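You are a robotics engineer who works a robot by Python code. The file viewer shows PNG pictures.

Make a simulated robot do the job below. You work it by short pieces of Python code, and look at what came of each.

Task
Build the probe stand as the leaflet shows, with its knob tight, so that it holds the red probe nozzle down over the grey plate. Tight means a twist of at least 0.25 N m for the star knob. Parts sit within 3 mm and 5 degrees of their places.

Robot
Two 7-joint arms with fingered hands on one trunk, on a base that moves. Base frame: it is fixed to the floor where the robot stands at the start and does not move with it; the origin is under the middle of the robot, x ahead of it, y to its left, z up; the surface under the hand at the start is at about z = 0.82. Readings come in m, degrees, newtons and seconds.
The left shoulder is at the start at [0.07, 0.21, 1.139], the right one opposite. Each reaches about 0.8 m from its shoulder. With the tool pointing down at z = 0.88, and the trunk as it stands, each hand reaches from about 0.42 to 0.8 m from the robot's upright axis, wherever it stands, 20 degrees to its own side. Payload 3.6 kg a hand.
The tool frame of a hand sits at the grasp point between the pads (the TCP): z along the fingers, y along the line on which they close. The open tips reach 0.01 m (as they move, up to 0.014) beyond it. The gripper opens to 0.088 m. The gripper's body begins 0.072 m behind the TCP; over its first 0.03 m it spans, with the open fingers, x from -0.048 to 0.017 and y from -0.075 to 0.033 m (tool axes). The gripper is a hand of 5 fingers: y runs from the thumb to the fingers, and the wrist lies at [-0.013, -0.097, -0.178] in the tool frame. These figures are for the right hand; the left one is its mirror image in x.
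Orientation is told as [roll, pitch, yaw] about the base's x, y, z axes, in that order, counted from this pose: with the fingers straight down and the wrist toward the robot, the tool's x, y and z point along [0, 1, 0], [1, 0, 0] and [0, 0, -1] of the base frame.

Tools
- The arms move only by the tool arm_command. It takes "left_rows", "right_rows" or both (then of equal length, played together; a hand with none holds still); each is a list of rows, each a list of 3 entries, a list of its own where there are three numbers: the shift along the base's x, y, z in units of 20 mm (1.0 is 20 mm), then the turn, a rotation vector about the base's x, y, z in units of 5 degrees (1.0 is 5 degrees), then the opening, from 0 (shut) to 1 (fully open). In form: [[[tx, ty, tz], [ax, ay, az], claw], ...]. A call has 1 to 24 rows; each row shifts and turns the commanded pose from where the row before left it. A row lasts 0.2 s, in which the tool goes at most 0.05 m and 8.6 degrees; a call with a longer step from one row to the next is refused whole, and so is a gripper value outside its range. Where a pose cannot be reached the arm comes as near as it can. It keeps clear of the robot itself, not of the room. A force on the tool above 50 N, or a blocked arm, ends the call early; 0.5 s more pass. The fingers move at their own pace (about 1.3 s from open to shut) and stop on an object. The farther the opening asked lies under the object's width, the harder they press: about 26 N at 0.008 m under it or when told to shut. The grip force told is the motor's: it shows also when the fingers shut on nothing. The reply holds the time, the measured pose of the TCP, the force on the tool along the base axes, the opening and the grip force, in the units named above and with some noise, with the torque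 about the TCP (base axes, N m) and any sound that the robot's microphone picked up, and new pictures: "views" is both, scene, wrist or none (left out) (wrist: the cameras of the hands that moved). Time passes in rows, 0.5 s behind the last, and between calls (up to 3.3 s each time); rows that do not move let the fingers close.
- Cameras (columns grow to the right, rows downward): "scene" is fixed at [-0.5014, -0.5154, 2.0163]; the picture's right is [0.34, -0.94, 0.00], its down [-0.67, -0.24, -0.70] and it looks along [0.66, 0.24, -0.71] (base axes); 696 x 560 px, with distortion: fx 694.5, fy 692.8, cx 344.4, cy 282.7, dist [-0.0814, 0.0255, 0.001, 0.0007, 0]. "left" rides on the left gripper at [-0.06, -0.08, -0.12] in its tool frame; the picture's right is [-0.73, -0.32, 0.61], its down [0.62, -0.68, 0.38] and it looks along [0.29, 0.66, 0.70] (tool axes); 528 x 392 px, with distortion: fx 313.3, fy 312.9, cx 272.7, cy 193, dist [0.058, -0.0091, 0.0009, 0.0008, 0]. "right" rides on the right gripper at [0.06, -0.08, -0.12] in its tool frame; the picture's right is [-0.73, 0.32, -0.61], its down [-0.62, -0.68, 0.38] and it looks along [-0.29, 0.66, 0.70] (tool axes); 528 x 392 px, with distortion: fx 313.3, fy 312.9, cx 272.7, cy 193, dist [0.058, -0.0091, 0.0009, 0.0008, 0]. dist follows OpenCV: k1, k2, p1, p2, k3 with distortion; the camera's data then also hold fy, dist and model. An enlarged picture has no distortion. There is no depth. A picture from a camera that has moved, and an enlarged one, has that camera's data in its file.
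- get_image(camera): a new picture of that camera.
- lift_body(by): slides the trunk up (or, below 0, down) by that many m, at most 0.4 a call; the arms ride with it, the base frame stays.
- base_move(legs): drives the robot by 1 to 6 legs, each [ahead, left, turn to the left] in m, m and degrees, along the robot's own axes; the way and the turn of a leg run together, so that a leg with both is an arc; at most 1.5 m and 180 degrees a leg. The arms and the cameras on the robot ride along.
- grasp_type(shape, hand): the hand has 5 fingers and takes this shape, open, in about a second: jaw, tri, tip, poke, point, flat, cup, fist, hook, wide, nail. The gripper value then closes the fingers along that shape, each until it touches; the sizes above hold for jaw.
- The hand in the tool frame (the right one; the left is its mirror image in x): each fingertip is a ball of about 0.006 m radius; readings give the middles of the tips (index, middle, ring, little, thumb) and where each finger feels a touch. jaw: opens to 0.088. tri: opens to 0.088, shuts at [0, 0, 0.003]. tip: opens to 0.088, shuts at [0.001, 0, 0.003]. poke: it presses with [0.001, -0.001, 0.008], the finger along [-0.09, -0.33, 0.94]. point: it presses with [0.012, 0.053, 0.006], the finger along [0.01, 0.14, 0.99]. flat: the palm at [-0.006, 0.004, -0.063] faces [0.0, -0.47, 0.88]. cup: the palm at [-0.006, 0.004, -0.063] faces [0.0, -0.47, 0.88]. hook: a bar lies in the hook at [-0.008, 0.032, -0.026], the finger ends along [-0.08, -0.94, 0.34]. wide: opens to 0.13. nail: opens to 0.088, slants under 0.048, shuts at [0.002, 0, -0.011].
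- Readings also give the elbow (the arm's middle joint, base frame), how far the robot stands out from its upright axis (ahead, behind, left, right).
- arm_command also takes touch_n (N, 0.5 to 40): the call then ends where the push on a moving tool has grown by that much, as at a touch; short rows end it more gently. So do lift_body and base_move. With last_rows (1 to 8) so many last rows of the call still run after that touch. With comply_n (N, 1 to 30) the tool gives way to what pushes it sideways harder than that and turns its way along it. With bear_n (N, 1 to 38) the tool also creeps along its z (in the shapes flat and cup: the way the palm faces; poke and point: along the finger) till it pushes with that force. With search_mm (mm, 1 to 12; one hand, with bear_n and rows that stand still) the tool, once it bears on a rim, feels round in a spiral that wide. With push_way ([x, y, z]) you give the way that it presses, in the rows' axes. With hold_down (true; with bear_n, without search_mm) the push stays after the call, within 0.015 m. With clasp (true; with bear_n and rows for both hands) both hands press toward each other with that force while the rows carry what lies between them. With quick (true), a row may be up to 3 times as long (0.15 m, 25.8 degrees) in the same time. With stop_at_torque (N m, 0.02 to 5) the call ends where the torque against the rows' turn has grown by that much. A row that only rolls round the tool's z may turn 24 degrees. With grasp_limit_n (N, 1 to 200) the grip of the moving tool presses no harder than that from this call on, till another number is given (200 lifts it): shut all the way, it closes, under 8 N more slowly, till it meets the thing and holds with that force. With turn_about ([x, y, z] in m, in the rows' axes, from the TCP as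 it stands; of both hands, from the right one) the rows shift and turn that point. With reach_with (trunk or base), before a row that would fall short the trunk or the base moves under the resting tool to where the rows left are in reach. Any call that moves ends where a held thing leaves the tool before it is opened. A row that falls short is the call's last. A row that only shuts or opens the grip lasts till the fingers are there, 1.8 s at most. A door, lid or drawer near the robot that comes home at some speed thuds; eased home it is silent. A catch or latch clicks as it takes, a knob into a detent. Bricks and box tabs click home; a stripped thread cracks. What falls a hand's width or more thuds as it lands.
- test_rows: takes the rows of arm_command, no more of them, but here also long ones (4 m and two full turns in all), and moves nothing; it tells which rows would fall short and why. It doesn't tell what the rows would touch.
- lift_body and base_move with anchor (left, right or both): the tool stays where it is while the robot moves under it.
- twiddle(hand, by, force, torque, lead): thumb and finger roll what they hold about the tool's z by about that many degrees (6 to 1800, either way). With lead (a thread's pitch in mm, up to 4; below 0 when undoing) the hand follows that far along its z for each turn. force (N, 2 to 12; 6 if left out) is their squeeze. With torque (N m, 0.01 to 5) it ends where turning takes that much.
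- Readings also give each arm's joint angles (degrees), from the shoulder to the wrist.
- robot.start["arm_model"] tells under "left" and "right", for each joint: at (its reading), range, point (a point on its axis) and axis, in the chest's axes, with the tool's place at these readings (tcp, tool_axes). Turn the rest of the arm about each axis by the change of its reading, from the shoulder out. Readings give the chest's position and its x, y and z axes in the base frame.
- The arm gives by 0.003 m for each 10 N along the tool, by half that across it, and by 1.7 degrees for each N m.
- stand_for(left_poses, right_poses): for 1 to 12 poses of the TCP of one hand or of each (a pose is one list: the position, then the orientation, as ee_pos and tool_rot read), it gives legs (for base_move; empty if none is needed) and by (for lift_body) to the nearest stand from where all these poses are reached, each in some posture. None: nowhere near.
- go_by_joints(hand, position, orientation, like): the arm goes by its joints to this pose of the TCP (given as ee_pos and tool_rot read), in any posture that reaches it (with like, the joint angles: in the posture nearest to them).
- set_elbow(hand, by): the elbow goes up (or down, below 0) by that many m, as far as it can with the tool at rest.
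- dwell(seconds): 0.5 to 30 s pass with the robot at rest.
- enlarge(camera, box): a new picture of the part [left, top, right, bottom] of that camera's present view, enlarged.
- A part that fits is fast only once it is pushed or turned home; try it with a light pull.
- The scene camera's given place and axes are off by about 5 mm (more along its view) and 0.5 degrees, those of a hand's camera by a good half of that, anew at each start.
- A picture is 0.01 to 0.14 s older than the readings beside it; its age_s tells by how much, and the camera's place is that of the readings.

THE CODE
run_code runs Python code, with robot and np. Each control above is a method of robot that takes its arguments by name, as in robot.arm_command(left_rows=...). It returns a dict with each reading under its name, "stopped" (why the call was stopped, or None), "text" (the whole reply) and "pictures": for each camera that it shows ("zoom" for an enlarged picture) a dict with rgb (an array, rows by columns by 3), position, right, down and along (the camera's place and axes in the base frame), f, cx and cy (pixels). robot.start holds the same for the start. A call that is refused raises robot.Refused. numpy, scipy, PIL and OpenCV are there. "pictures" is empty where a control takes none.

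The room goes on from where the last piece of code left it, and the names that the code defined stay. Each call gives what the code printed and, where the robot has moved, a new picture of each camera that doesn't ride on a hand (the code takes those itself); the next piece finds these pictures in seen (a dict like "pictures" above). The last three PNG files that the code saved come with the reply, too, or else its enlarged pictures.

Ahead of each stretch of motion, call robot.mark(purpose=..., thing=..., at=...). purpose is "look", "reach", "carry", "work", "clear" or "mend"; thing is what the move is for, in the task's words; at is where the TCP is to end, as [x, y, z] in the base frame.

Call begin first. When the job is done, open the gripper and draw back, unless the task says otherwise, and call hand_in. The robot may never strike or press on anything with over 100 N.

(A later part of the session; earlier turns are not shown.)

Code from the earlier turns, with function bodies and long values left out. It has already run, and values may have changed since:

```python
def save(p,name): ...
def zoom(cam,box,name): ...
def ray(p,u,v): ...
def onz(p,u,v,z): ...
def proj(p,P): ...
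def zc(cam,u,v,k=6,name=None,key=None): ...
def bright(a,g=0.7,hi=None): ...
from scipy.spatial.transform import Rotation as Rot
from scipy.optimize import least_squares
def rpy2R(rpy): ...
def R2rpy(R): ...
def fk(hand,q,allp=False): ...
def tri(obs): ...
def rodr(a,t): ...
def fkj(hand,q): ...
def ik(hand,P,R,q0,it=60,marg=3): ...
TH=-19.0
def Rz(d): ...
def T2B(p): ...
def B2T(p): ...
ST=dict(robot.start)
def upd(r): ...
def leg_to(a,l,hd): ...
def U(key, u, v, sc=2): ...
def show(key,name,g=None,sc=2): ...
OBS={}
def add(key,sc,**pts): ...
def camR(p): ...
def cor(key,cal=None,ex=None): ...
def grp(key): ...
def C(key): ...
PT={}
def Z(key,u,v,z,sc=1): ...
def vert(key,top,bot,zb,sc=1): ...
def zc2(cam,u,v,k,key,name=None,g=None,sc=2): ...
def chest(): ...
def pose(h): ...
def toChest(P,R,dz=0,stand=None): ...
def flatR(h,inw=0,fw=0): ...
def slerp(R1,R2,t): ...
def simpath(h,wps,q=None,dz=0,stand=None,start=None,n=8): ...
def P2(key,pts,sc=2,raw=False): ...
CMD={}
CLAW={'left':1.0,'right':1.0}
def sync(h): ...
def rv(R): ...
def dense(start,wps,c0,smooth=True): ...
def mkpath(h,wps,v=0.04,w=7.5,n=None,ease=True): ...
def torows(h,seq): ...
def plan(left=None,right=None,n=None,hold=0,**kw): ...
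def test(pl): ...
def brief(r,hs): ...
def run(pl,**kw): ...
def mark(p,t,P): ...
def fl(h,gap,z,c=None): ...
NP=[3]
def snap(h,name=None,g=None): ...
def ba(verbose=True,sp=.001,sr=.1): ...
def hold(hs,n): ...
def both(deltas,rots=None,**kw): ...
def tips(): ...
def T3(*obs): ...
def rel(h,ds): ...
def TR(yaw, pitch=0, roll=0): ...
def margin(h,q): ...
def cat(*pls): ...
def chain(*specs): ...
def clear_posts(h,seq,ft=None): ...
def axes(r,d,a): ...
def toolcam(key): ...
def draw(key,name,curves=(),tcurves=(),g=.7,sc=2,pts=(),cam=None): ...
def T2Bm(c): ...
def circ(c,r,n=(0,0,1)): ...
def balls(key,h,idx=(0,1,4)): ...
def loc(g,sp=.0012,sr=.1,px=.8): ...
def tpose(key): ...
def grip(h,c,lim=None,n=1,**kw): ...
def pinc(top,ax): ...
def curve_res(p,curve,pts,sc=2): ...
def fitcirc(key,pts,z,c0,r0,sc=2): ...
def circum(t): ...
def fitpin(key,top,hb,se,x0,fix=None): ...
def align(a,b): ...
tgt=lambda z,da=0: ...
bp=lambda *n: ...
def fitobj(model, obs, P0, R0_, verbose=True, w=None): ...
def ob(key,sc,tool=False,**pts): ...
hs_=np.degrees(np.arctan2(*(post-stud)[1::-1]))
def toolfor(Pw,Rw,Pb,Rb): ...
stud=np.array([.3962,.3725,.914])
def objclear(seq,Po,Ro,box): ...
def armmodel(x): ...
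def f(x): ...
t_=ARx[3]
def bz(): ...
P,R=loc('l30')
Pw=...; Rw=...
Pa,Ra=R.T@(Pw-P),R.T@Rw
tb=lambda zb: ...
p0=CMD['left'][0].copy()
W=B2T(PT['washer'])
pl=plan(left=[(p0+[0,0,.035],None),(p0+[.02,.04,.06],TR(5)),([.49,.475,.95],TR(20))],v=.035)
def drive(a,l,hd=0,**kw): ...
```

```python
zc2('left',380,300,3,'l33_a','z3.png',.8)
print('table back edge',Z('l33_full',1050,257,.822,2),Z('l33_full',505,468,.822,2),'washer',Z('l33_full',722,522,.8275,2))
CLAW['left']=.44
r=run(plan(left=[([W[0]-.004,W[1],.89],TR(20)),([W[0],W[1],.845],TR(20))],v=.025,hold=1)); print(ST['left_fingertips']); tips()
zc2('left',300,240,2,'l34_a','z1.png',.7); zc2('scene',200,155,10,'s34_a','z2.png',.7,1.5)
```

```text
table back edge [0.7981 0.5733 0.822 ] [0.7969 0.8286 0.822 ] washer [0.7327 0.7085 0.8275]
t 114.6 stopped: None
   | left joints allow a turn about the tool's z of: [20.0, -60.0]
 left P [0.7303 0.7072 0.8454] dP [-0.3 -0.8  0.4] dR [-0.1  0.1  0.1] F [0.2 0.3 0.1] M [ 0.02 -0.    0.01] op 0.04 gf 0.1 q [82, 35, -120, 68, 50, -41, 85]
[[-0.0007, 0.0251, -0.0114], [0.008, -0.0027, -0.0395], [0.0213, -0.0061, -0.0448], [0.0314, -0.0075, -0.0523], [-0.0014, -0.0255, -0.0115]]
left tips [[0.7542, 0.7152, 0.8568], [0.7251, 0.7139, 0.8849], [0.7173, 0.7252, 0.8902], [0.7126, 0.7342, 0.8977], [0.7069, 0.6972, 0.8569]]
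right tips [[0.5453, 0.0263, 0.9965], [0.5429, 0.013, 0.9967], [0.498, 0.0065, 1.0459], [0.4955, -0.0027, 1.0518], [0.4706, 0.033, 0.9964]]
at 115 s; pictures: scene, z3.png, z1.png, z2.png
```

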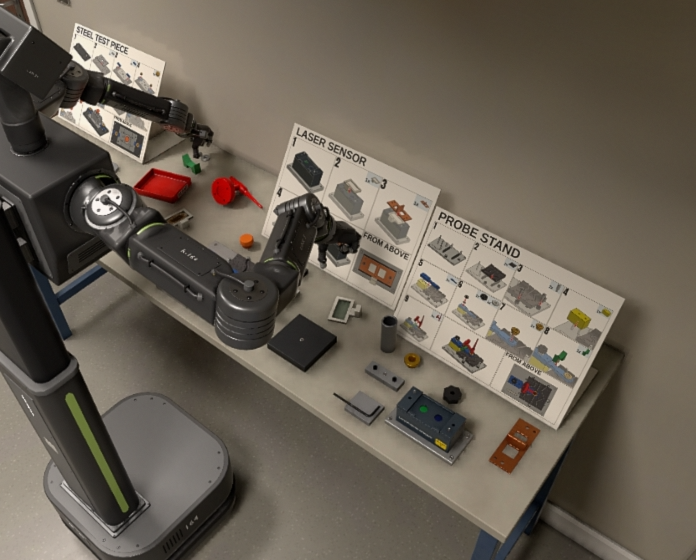

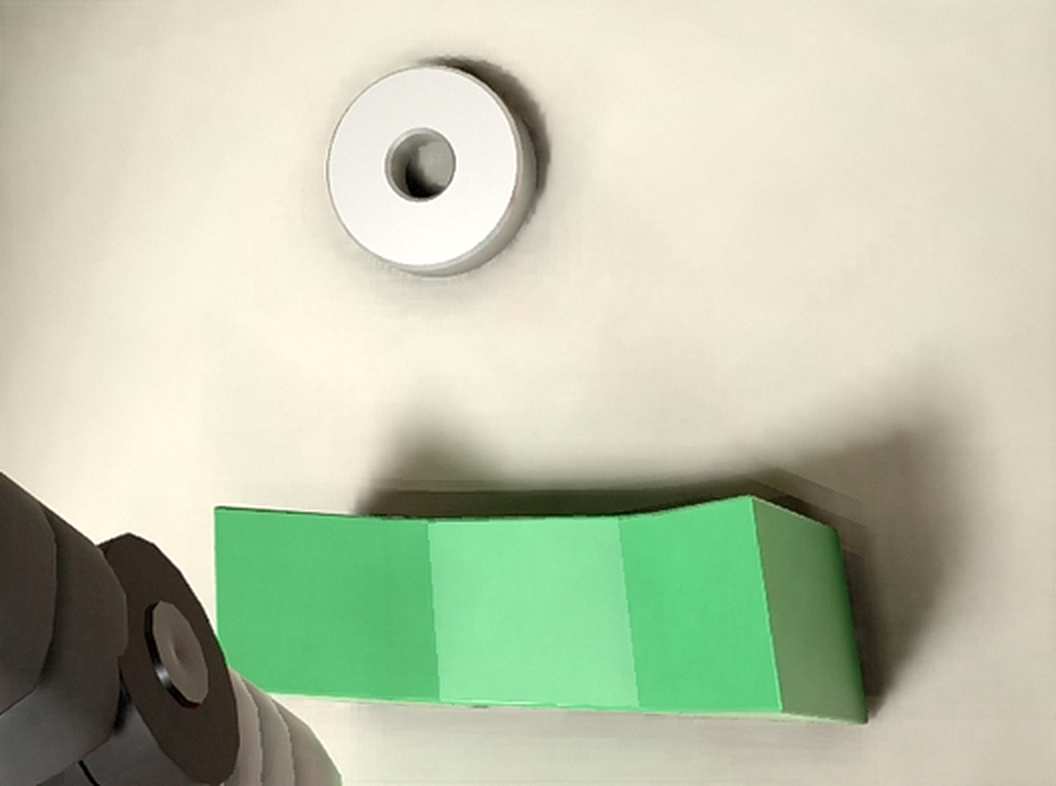

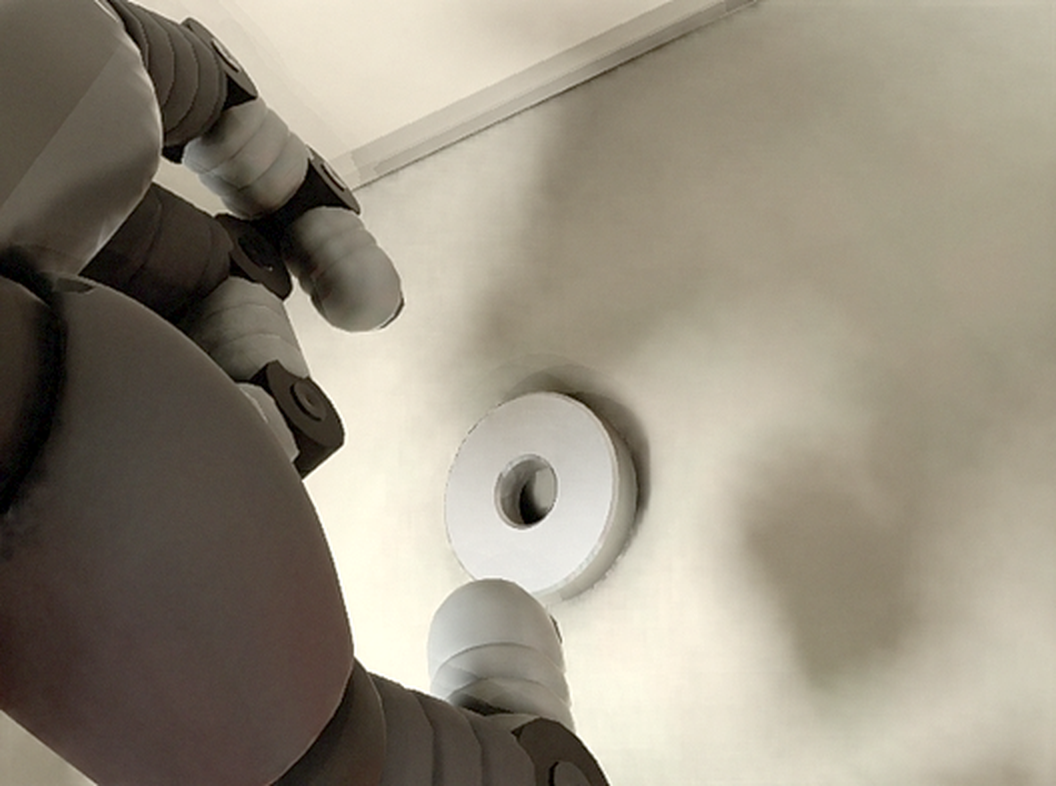

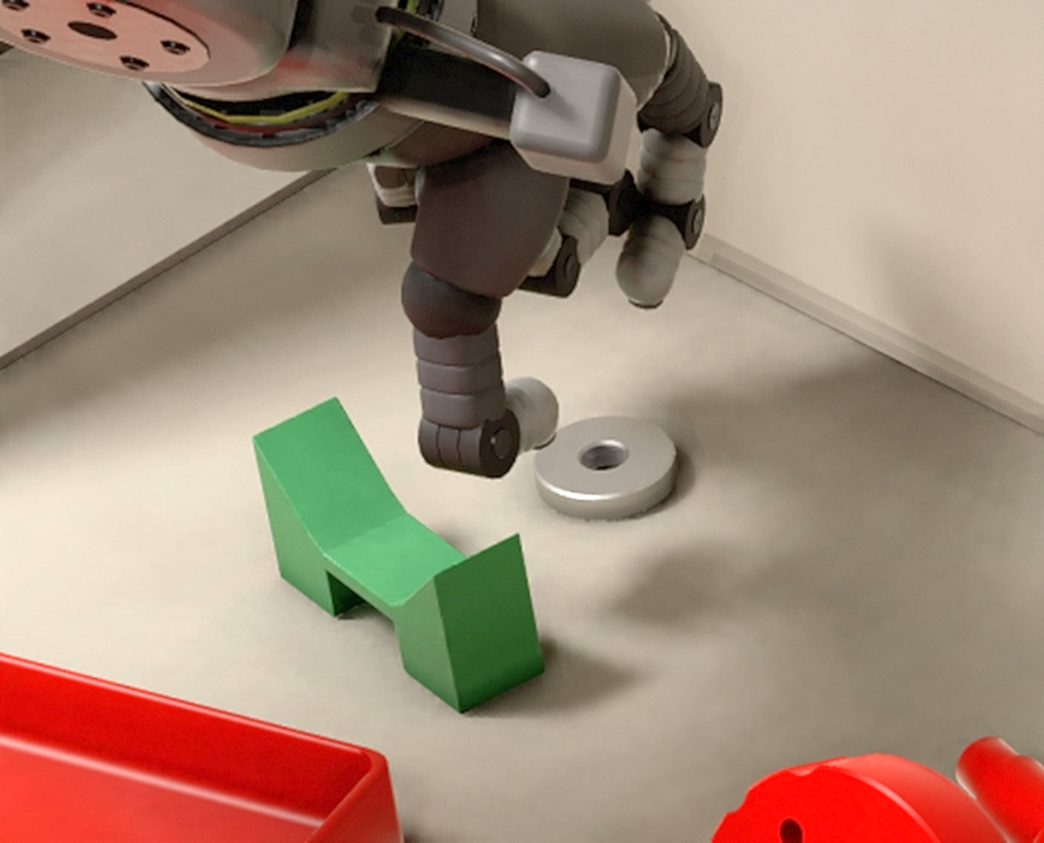

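```python
add('l33_a',2,washer=(421,164),sdFR=(751,496),sdNR=(780,711),sdFL=(215,507),sdNRb=(868,723),sdFRb=(836,530))
add('l34_a',2,washer=(526,491))
ba(['washer','sdFR','sdNR','sdFL','sdNL','sdNRb','sdFRb','sdNLb','stud','knob','bushY'])
W=B2T(PT['washer'])
print(fitcirc('l33_a',[(326,168),(350,100),(430,63),(497,98),(520,165),(495,235),(420,270),(350,236)],W[2],W,.013), fitcirc('l33_a',[(388,165),(400,136),(428,129),(450,143),(456,170),(440,196),(415,201),(393,187)],W[2],W,.005))
P,R=tpose('l34_a'); print(P,CMD['left'][0])
J,res=T3(('s34_a',497,443,1.5),('l34_a',585,778,2)); print(J,res,R.T@(J-P))
J,res=T3(('s34_a',568,265,1.5),('l34_a',308,402,2)); print(J,res,R.T@(J-P))
for y in (45,55): 
    print(y); test(plan(left=[([W[0],W[1],.835],TR(y)),([W[0],W[1],.815],TR(y))]))
```

```text
s [-1.9  4.8 -0.1] [-0.36 -0.04  0.08] sd [1.8 1.8 2.5]
l [-1.6 -3.4 -1.6] [ 0.11  0.09 -0.14] sd [0.6 0.6 0.7]
r [1.1 0.8 4.6] [-0.03 -0.2   0.01] sd [0.6 0.5 0.7]
stud    [0.3967 0.3734 0.9134] sd [0.5 0.5 0.7] [1.0, 1.2, 0.2, 0.4, 0.3, 0.1, 1.0]
bushY   [ 0.4909 -0.1901  0.8391] sd [0.8 0.8 1. ] [0.6, 0.8]
knob    [ 0.4673 -0.3064  0.8438] sd [0.9 0.9 1. ] [0.5, 0.3]
washer  [0.7326 0.7099 0.8267] sd [1.2 0.9 1.2] [0.3, 0.2, 0.3, 0.3, 0.1]
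sdFR    [0.6813 0.673  0.8532] sd [1.  0.8 1.1] [0.3, 0.4, 0.9, 0.2]
sdNR    [0.6619 0.6758 0.853 ] sd [1.  0.8 1.1] [0.3, 0.4, 0.5, 0.3]
sdFL    [0.6895 0.7337 0.8538] sd [1.1 0.9 1.2] [0.5, 0.1, 0.1, 0.2]
sdNL    [0.6708 0.7369 0.8533] sd [1.5 1.1 1.4] [0.1, 0.3, 0.2]
sdNRb   [0.6619 0.6755 0.8209] sd [1.  0.8 1.1] [0.2, 0.8, 0.6, 0.0]
sdFRb   [0.6813 0.6729 0.8211] sd [1.  0.8 1.1] [0.8, 0.2, 0.6, 0.3]
sdNLb   [0.6706 0.7366 0.8206] sd [1.6 1.1 1.6] [0.1, 0.2, 0.2]
rk1     [0.3372 0.638  0.8751] sd [0.8 1.2 1.5] [2.8, 2.4]
nFR     [0.4137 0.4428 0.8321] sd [0.7 0.6 0.9] [3.7, 1.1, 1.0]
cost 172 662 {'l0': [-0.2, 0.4, -1.0], 'l1': [-0.1, -1.1, 0.4], 'l2': [-0.3, 0.5, -0.4], 'l24': [-0.0, 0.5, 0.6], 'l26': [0.6, 0.0, -0.1], 'l29': [0.7, 0.5, -0.3], 'l3': [0.2, -0.2, 1.1], 'l30': [0.4, 0.2, 0.8], 'l33': [-0.8, 0.2, 0.1], 'l34': [0.6, -0.5, -0.0], 'l7': [-0.1, -0.5, -0.6], 'l9': [0.6, 0.1, 0.7], 'r1': [-0.4, -0.6, -0.1], 'r12': [0.0, -0.0, -0.4], 'r13': [-0.9, 0.4, 0.1], 'r14': [0.2, 0.6, 0.2], 'r17': [-0.5, 0.3, -0.2], 'r19': [0.7, -0.6, -1.4], 'r2': [0.1, 0.1, 1.6], 'r3': [0.0, -0.4, -0.0], 'r7': [-0.6, 0.0, -0.8]}
(array([0.7327, 0.71  , 0.0139]), array([-0.8,  1. ,  1.2, -1.1, -1.2,  1.3,  1. , -1.3])) (array([0.7326, 0.7098, 0.005 ]), array([-1. ,  1.1, -0.2, -0.4, -0.2,  0.6, -0.1,  0.1]))
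[0.73   0.708  0.8449] [0.7306 0.708  0.845 ]
[0.6913 0.686  0.8627] [1.2, 1.2] [-0.0074 -0.044  -0.0177]
[0.7306 0.7075 0.8735] [0.2, 0.2] [-0.0007  0.0003 -0.0286]
45
6 rows: every row is in reach
left fingertips at the last pose, as now bent (base frame): [[0.946, 0.443, 0.826], [0.917, 0.439, 0.855], [0.909, 0.449, 0.861], [0.904, 0.458, 0.867], [0.901, 0.421, 0.827]]
55
7 rows: every row is in reach
left fingertips at the last pose, as now bent (base frame): [[0.944, 0.447, 0.826], [0.917, 0.438, 0.855], [0.906, 0.446, 0.861], [0.9, 0.454, 0.867], [0.903, 0.417, 0.827]]
at 115 s; pictures: scene
```

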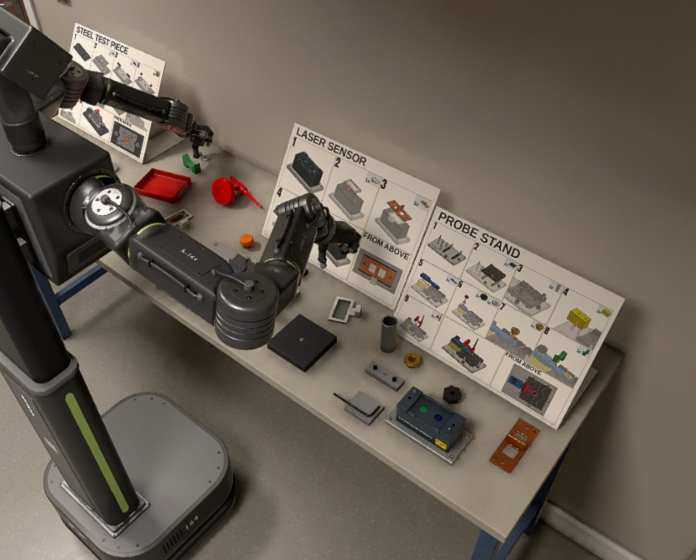

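```python
CMD['left']=(P,R)
Rw_=TR(50); off=Rw_@np.array([-.001,0,0])
r=run(plan(left=[(np.array([W[0],W[1],.839])-off,TR(46)),(np.array([W[0],W[1],.8195])-off,Rw_)],v=.008)); tips()
zc2('left',280,245,2.5,'l35_a','z1.png',.7); zc2('scene',200,155,10,'s35_a','z2.png',.7,1.5)
P,R=pose('left')
o,d=ray(toolcam('l35_a'),0,0)
```

```text
t 116.7 stopped: None
   | left joints allow a turn about the tool's z of: [50.0, -30.0]
 left P [0.733  0.7112 0.819 ] dP [ 1.1  0.6 -0.5] dR [ 0.1 -0.2  0.1] F [-1.   0.6  0.2] M [-0.01 -0.04  0.01] op 0.0404 gf 0.1 q [76, 24, -116, 54, 54, -58, 105]
left tips [[0.7496, 0.73, 0.8305], [0.7244, 0.7144, 0.8577], [0.7126, 0.7201, 0.8637], [0.7039, 0.7255, 0.8712], [0.7177, 0.6907, 0.8304]]
right tips [[0.5454, 0.0261, 0.9964], [0.543, 0.0128, 0.9966], [0.4981, 0.0063, 1.0458], [0.4955, -0.0029, 1.0517], [0.4707, 0.0328, 0.9963]]
at 117 s; pictures: scene, z1.png, z2.png
```

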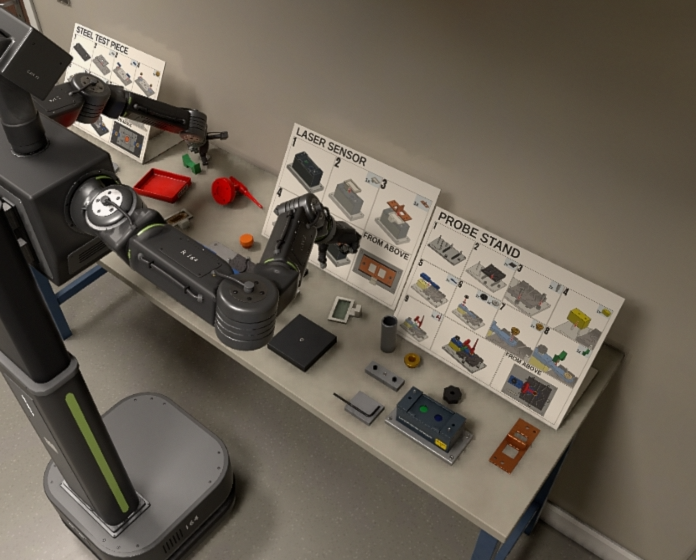

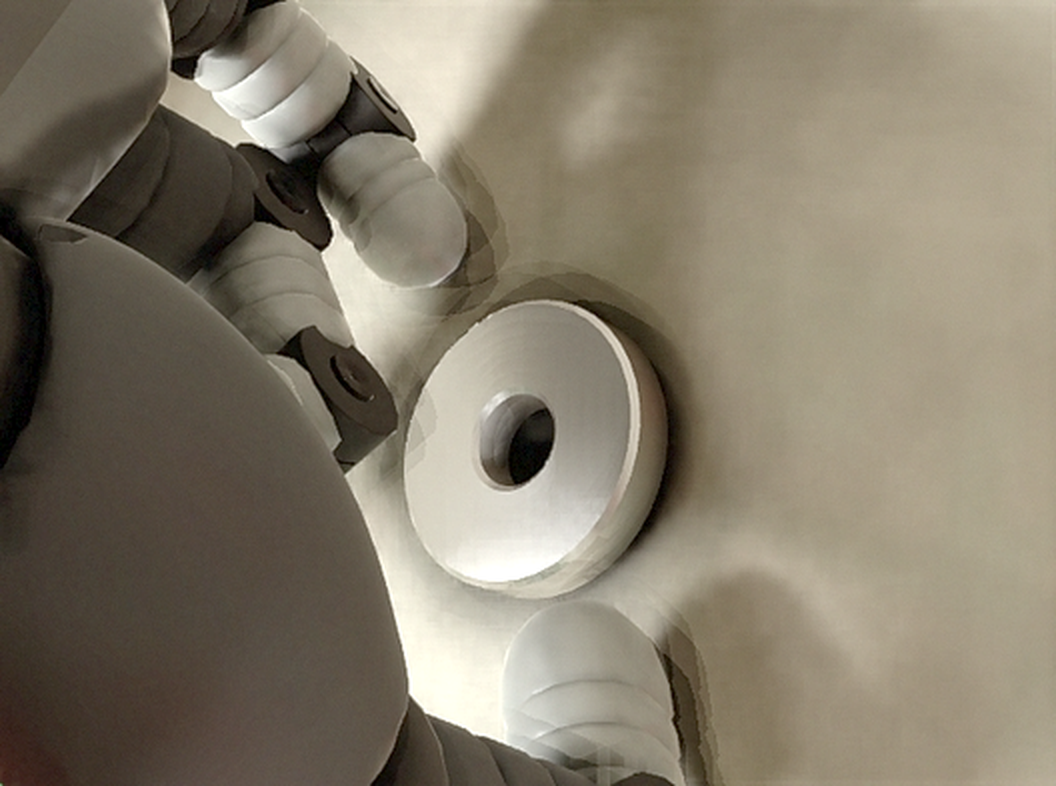

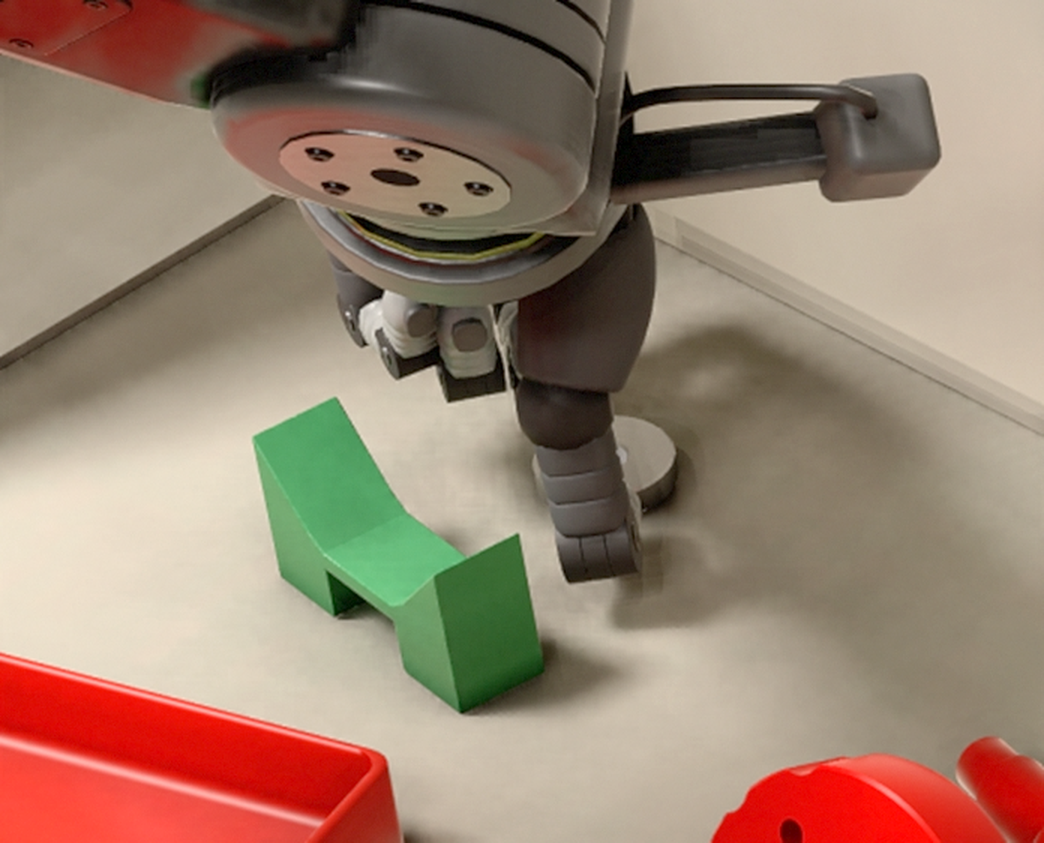

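```python
def ontool(key,u,v,z,sc=2): return onz(toolcam(key),(u+.5)/sc-.5,(v+.5)/sc-.5,z)
for z in (-.0085,-.0075): print(ontool('l35_a',515,440,z))
wt=ontool('l35_a',515,440,-.0077); d=R@np.array([wt[0]+.001,wt[1],0]); print(d)
r=run({'left':rel('left',[d,[0,0,-.001],[0,0,0],[0,0,0]])},bear_n=3); sync('left'); tips()
CLAW['left']=0
r=run(hold(['left'],2),bear_n=3,grasp_limit_n=5); sync('left'); print(ST['left_fingertips']); tips()
zc2('left',280,245,2.5,'l36_a','z1.png',.7)
```

```text
[-0.0028 -0.0015 -0.0085]
[-0.0023 -0.0008 -0.0075]
[ 0.0005 -0.0016 -0.    ]
t 118.0 stopped: None
   | left_mean force: [-0.45, 0.2, 1.46]
   | left_touch: [[-0.0041, 0.0233, -0.0042], -, -, -, [0.0019, -0.0209, -0.0055]]
   | right_mean force: [-0.23, 0.14, 0.09]
   | left joints allow a turn about the tool's z of: [50.0, -20.0]
 left P [0.7336 0.7099 0.8145] dP [ 1.3  1.  -4. ] dR [ 0.2 -0.3  0.1] F [-0.5  1.1  3.8] M [ 0.04 -0.04 -0.02] op 0.0402 gf 0.0 q [75, 24, -116, 52, 54, -57, 105]
left tips [[0.7502, 0.7287, 0.826], [0.725, 0.7131, 0.8532], [0.7132, 0.7188, 0.8592], [0.7045, 0.7242, 0.8667], [0.7183, 0.6894, 0.8259]]
right tips [[0.545, 0.026, 0.9965], [0.5426, 0.0127, 0.9967], [0.4977, 0.0062, 1.0459], [0.4951, -0.003, 1.0518], [0.4703, 0.0327, 0.9964]]
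t 119.2 stopped: None
   | left_mean force: [0.73, 0.8, 3.27]
   | left_touch: [[-0.0029, 0.0117, -0.0064], -, -, -, [-0.0004, -0.0161, -0.0084]]
   | right_mean force: [-0.28, -0.13, 0.15]
   | left joints allow a turn about the tool's z of: [50.0, -20.0]
 left P [0.7339 0.7096 0.8148] dP [ 0.2 -0.3  0.3] dR [0. 0. 0.] F [-0.2  0.6  3.1] M [ 0.03 -0.05  0.01] op 0.0239 gf 4.8 q [75, 24, -116, 52, 54, -58, 105]
[[-0.0031, 0.0165, -0.0108], [0.008, -0.0032, -0.0396], [0.0205, -0.0059, -0.0469], [0.0314, -0.0075, -0.0523], [-0.0005, -0.0209, -0.0121]]
left tips [[0.7468, 0.7202, 0.8257], [0.7255, 0.7121, 0.8544], [0.7141, 0.7181, 0.8616], [0.7047, 0.7238, 0.867], [0.7208, 0.6932, 0.8268]]
right tips [[0.5451, 0.026, 0.9965], [0.5427, 0.0127, 0.9967], [0.4978, 0.0062, 1.0459], [0.4952, -0.003, 1.0518], [0.4704, 0.0327, 0.9964]]
at 119 s; pictures: scene, z1.png
```

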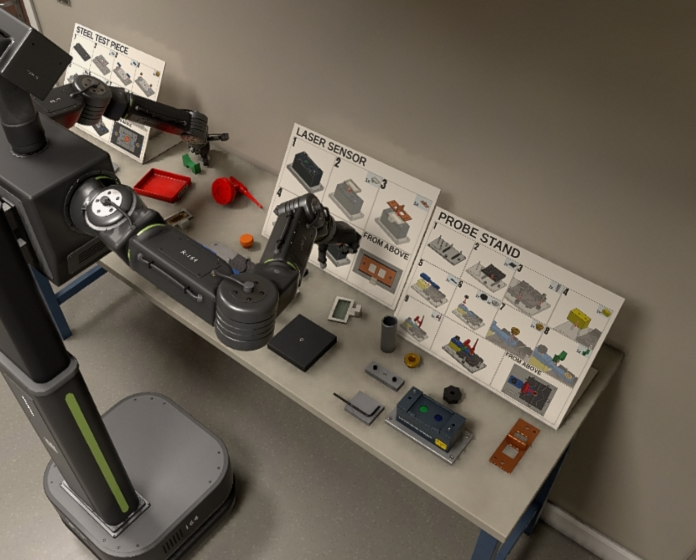

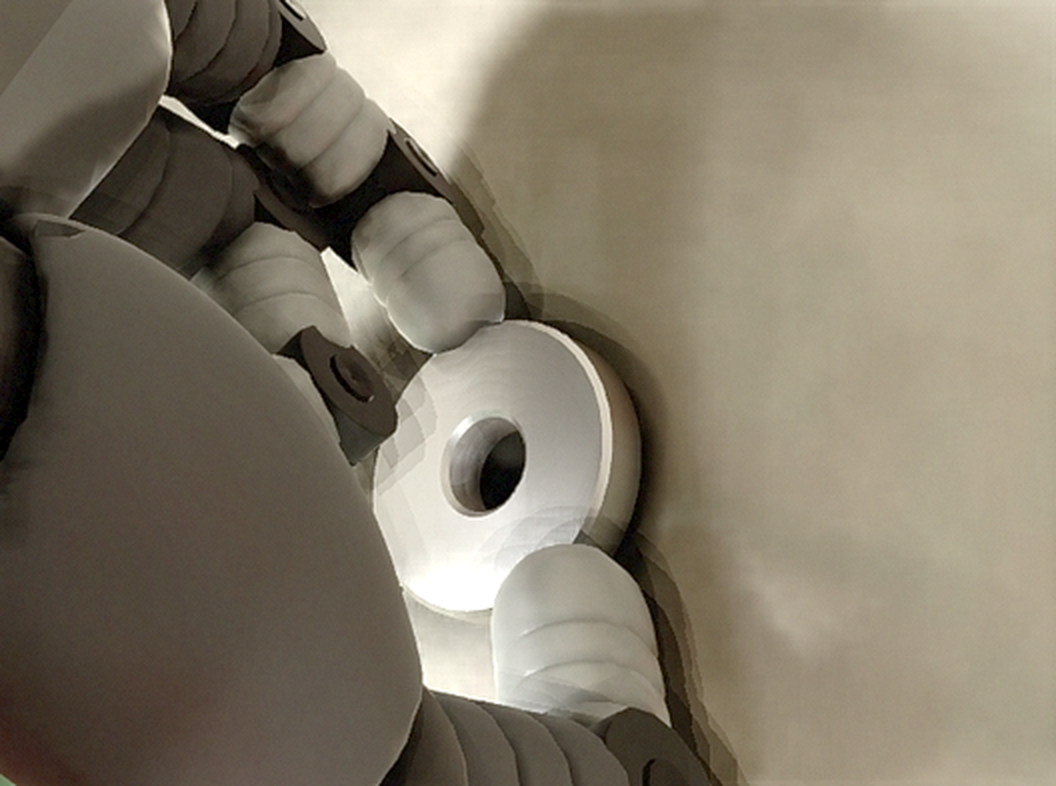

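```python
stud=B2T(PT['stud']); stud[:2]+= [.0001,.0001]
mark('carry','washer',[stud[0],stud[1],.895])
r=run({'left':rel('left',[[0,0,.008]]*5)}); print(ST['left_fingertips'])
zc2('left',280,245,2.5,'l37_a','z1.png',.7); zc2('scene',200,150,10,'s37_a','z2.png',.7,1.5)
```

```text
t 120.7 stopped: None
   | left_touch: [[0.0013, 0.013, -0.0047], -, -, -, [-0.0008, -0.0138, -0.0097]]
   | left joints allow a turn about the tool's z of: [50.0, -30.0]
 left P [0.7328 0.7084 0.8538] dP [-1.1 -1.2 -1. ] dR [-0.1  0.1 -0. ] F [-0.1  0.1  0.1] M [-0.02 -0.01  0.03] op 0.0209 gf 4.9 q [80, 28, -115, 61, 54, -62, 105]
[[-0.0024, 0.0159, -0.0096], [0.0063, -0.0024, -0.0479], [0.021, -0.0052, -0.0526], [0.0308, -0.0053, -0.058], [-0.002, -0.0177, -0.0101]]
at 121 s; pictures: scene, z1.png, z2.png
```

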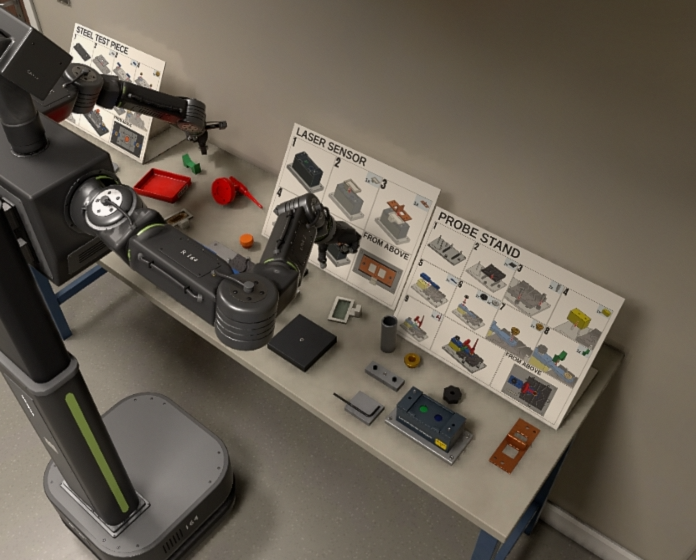

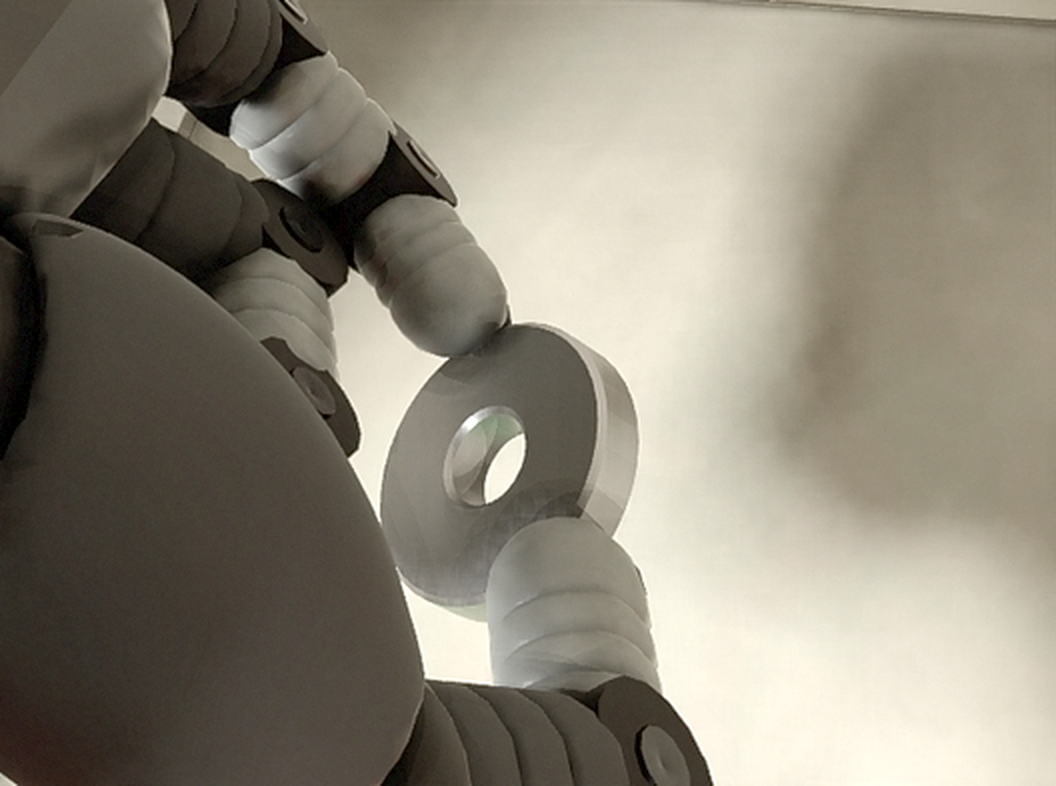

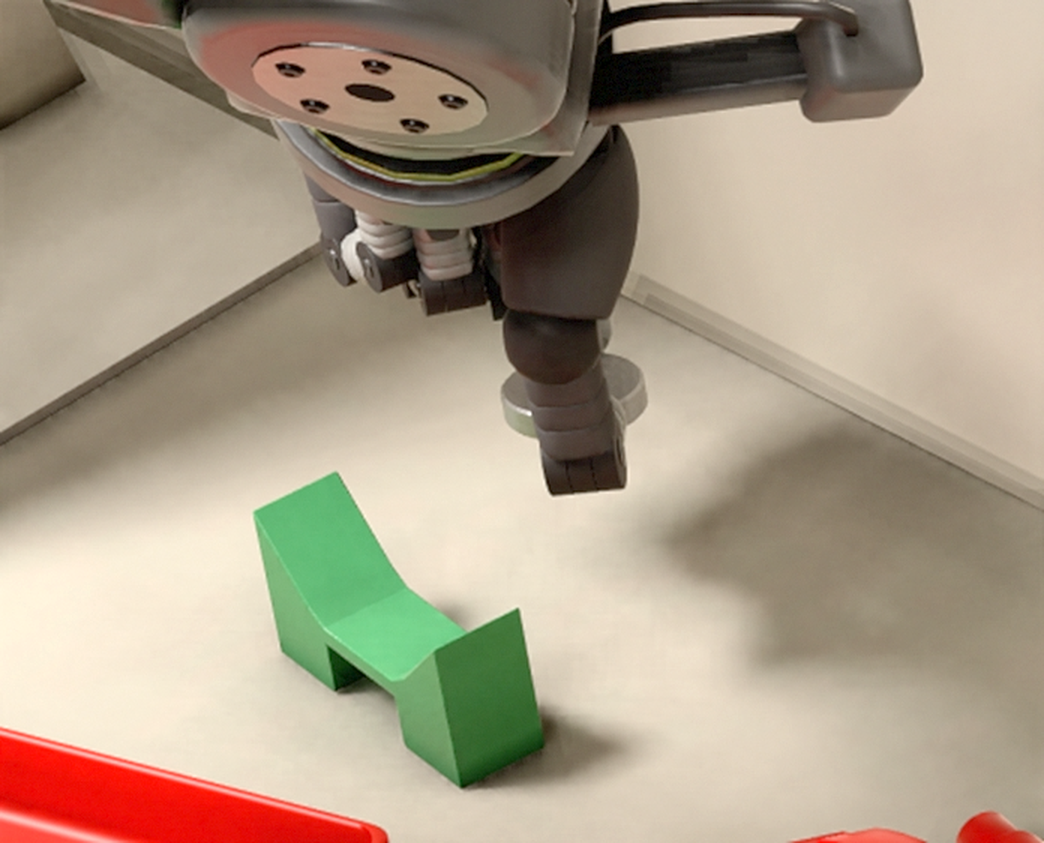

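```python
def fitrings(key,rings,c0,ax0,prior=None,cam=None,sc=2):
    # rings: (offset along the axis, radius, image points); returns centre and axis in tool axes
    tc=cam or toolcam(key); ax0=np.array(ax0,float)
    def un(x):
        ax=Rot.from_rotvec(x[3:6]).as_matrix()@ax0; return x[:3],ax
    def f(x):
        c,ax=un(x); r=[curve_res(tc,circ(c+o*ax,rr,ax),pts,sc)/2 for o,rr,pts in rings]+[[x[3:6]@ax0*100],x[3:6]/.5]
        if prior: r.append(prior(c,ax))
        return np.concatenate(r)
    s=least_squares(f,np.r_[c0,0,0,0],x_scale=1e-3); print('rms',np.sqrt(np.mean(s.fun**2)).round(2)); return un(s.x)
def wprior(c,ax):
    ft=np.array(ST['left_fingertips']); return [((ft[0,1]+ft[4,1])/2-c[1])/.001]
wc,wa=fitrings('l37_a',[(0.0003,.0137,[(381,500),(395,435),(435,372),(530,325),(570,345),(597,410),(592,470),(578,510),(400,570),(440,600)]),(0,.005,[(443,470),(458,430),(495,406),(520,418),(527,445),(510,490),(480,507),(452,497)]),(.0052,.014,[(638,430),(630,385),(605,355),(630,495),(613,535)])],[-.001,-.001,-.011],[0,0,1],wprior)
print(wc,wa,np.degrees(np.arccos(wa[2])))
Rl=align(TR(0)@wa,[0,0,-1])@TR(0)
def wpose(z,xy=None): return np.array([*(stud[:2] if xy is None else xy),z])-Rl@wc,Rl
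Pg,_=wpose(.945); D=np.array([-.07,.27]); x,y,_h=ST['robot x, y, heading']; rb=B2T([x,y,0]); sh=np.r_[rb[:2]-D,0]
pl=plan(left=[(CMD['left'][0]+[-.025,-.02,.055],slerp(CMD['left'][1],Rl,.2)),(Pg+sh,Rl)],v=.03,w=6)
test(pl); print(Pg+sh)
simpath('right',[([.467,-.306,.90],TR(-35)),([.467,-.306,.837],TR(-35)),([.49,-.19,.90],TR(-20)),([.49,-.19,.835],TR(-20)),([.397,.373,.95],TR(40)),([.397,.373,.92],TR(40))],stand=(*D,0),start=(np.array([.357,-.13,1.0]),TR(-10)))
```

```text
rms 0.91
[ 0.0006 -0.0012 -0.009 ] [-0.0237 -0.127   0.9916] 7.4207398539145135
12 rows: every row is in reach
left fingertips at the last pose, as now bent (base frame): [[0.704, 0.316, 0.947], [0.685, 0.331, 0.983], [0.687, 0.345, 0.988], [0.689, 0.355, 0.993], [0.672, 0.327, 0.944]]
[0.5492 0.5307 0.9362]
right [ 0.467 -0.306  0.9  ] err 0.2 0.1 [  94.   69. -129.   71.   66.  -30.   61.]
right [ 0.467 -0.306  0.837] err 0.2 0.0 [  83.   62. -130.   61.   65.  -21.   68.]
right [ 0.49 -0.19  0.9 ] err 0.1 0.0 [  95.   65. -128.   84.   55.  -33.   67.]
right [ 0.49  -0.19   0.835] err 0.0 0.0 [  84.   60. -127.   76.   47.  -25.   77.]
right [0.397 0.373 0.95 ] err 0.2 0.0 [  93.   10. -113.  102.   50.  -49.   73.]
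right [0.397 0.373 0.92 ] err 0.0 0.0 [  89.    9. -115.   99.   45.  -48.   74.]
at 121 s; pictures: scene
```

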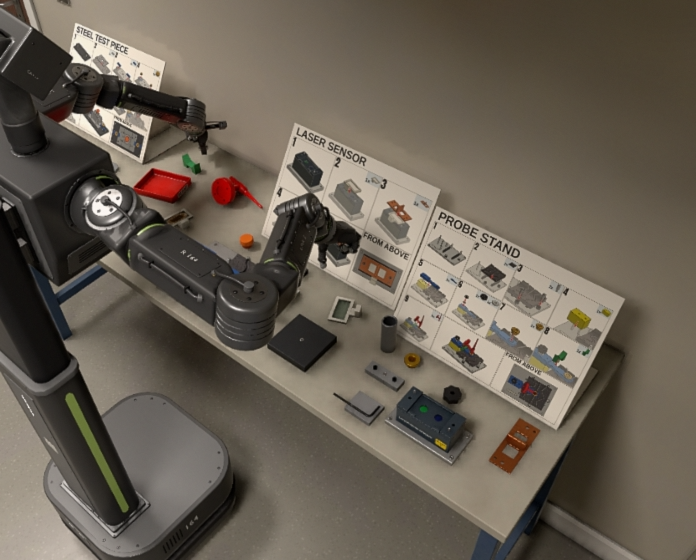

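```python
r=run(pl); print(ST['left_fingertips'])
NP[0]=38; snap('left','z3.png',.8); zc2('left',350,170,2,'l38_p','z2.png',.8)
if 'left_touch' in r:
    r=drive(*D); print(ST['left_fingertips'])
    NP[0]=39; snap('left','z1.png',.7)
```

```text
t 123.7 stopped: None
   | left_touch: [[0.0006, 0.0124, -0.0048], -, -, -, [0.0001, -0.0135, -0.0095]]
   | left joints allow a turn about the tool's z of: [60.0, -70.0]
 left P [0.5488 0.5292 0.9354] dP [-0.4 -1.5 -0.8] dR [0.  0.1 0.2] F [ 0.   0.2 -0.2] M [ 0.01  0.   -0.02] op 0.0209 gf 5.4 q [92, 36, -122, 126, 26, -76, 110]
[[-0.0024, 0.0159, -0.0096], [0.0063, -0.0024, -0.0479], [0.0215, -0.0032, -0.0542], [0.0308, -0.0053, -0.058], [0.0, -0.0181, -0.0106]]
t 125.8 stopped: None
   | left_touch: [[0.0009, 0.0116, -0.0056], -, -, -, [0.0001, -0.0152, -0.0087]]
 left P [0.3966 0.371  0.9366] dP [0. 0. 0.] dR [0. 0. 0.] F [ 0.5 -0.5 -0.6] M [ 0.01  0.03 -0.01] op 0.0209 gf 4.9 q [92, 36, -122, 126, 26, -75, 110]
 right P [ 0.3555 -0.1305  0.9993] dP [0. 0. 0.] dR [0. 0. 0.] F [-0.7  0.3  0.7] M [ 0.01  0.03 -0.04] op 0.0622 gf 0.1 q [110, 97, -121, 126, 53, -56, 51]
robot [-0.0708  0.2738  0.    ] -0.3000000000000007
[[-0.0024, 0.0159, -0.0096], [0.0063, -0.0024, -0.0479], [0.0215, -0.0032, -0.0542], [0.0308, -0.0053, -0.058], [-0.001, -0.0189, -0.0112]]
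at 126 s; pictures: scene, z3.png, z2.png, z1.png
```

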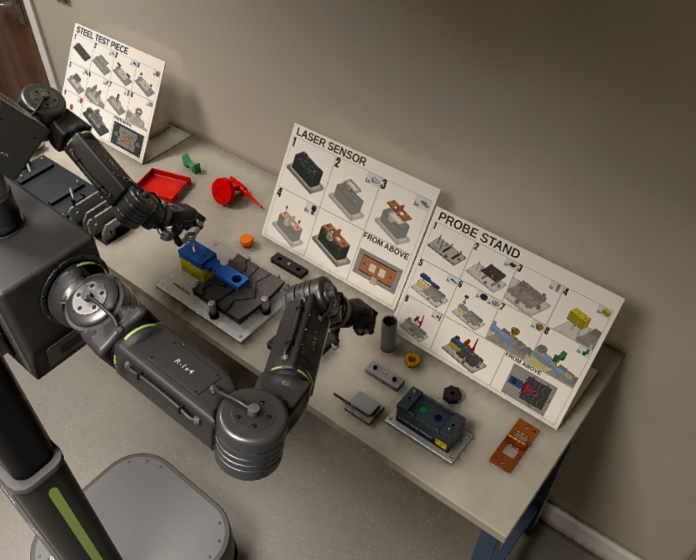

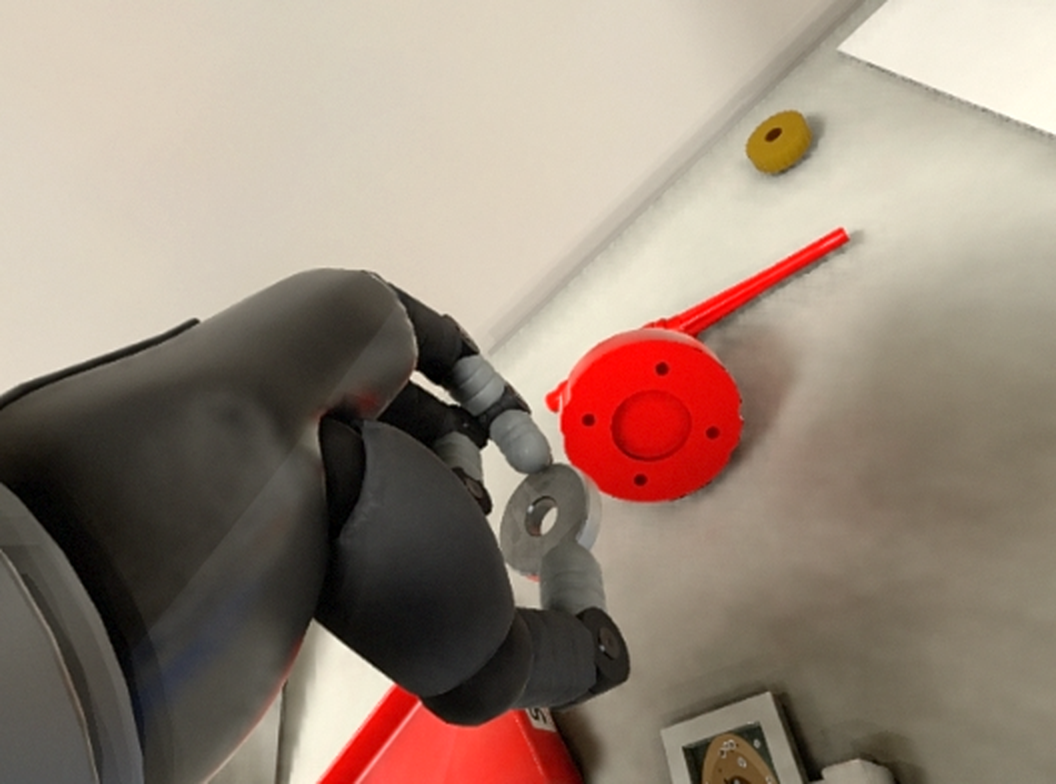

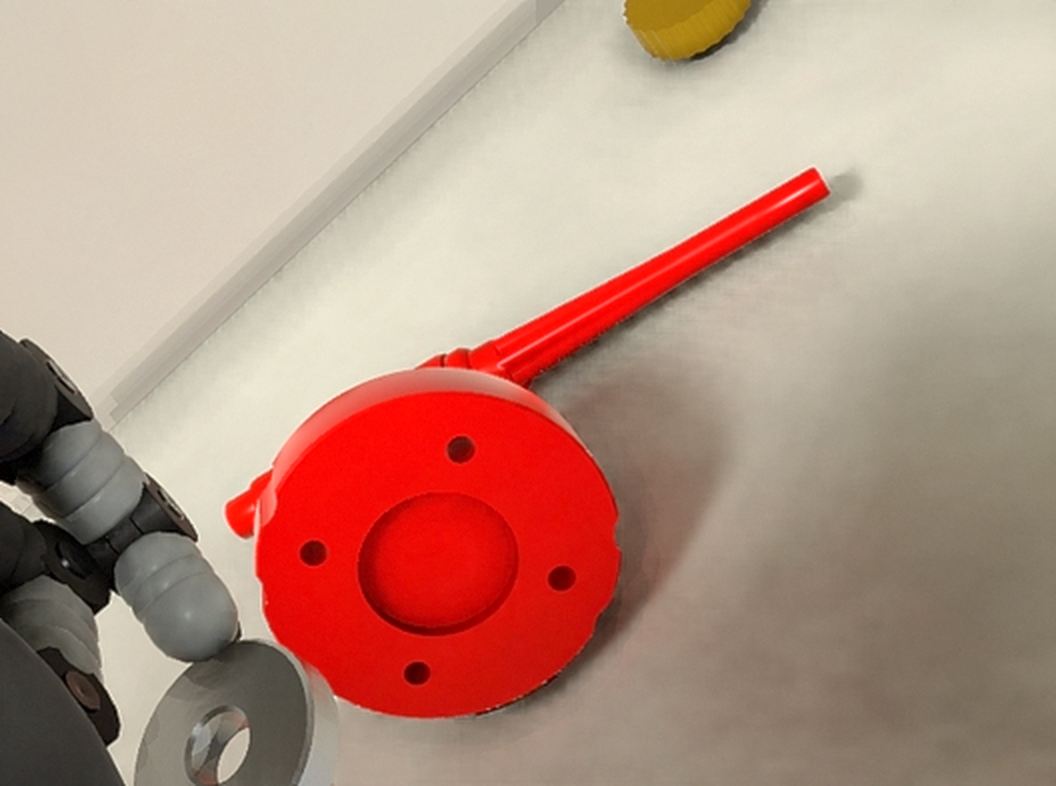

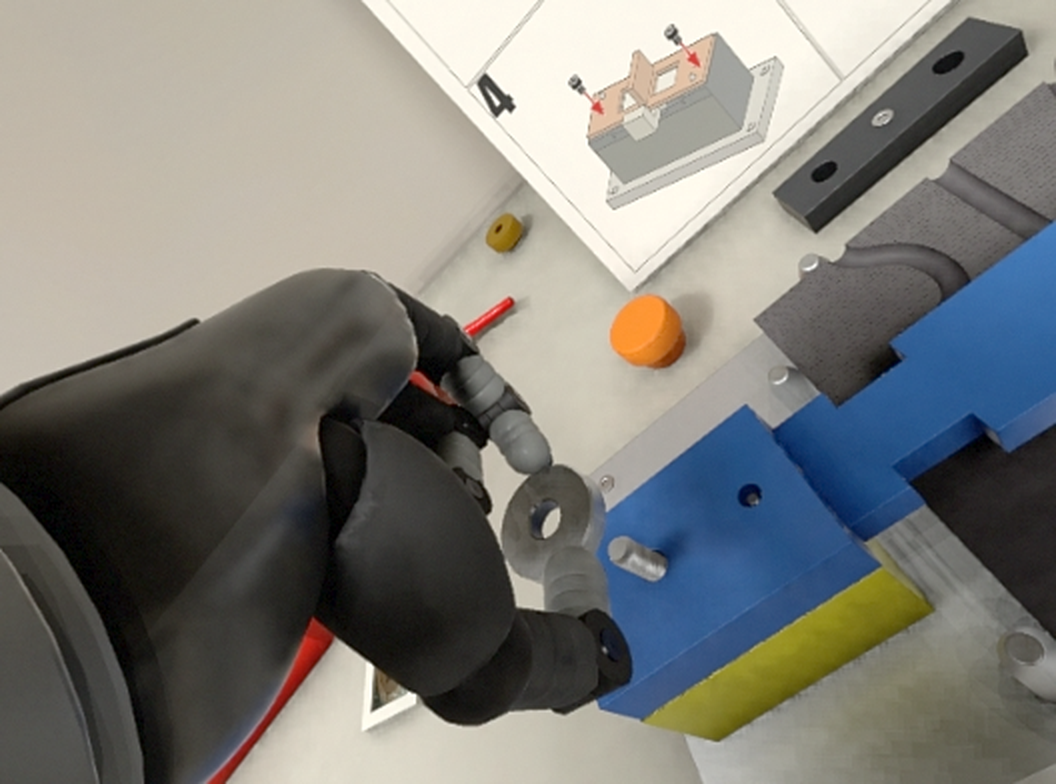

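```python
add('l38_p',2,fh1=(461,449),fh2=(562,578),fh3=(417,673),fh4=(313,553))
zc2('left',300,262,3.5,'l39_a','z1.png',.7); zc2('left',400,170,2.2,'l39_b','z3.png',.8); zc2('scene',193,243,12,'s39_a','z2.png',.7,1.5)
```

```text
at 126 s; pictures: z1.png, z3.png, z2.png
```

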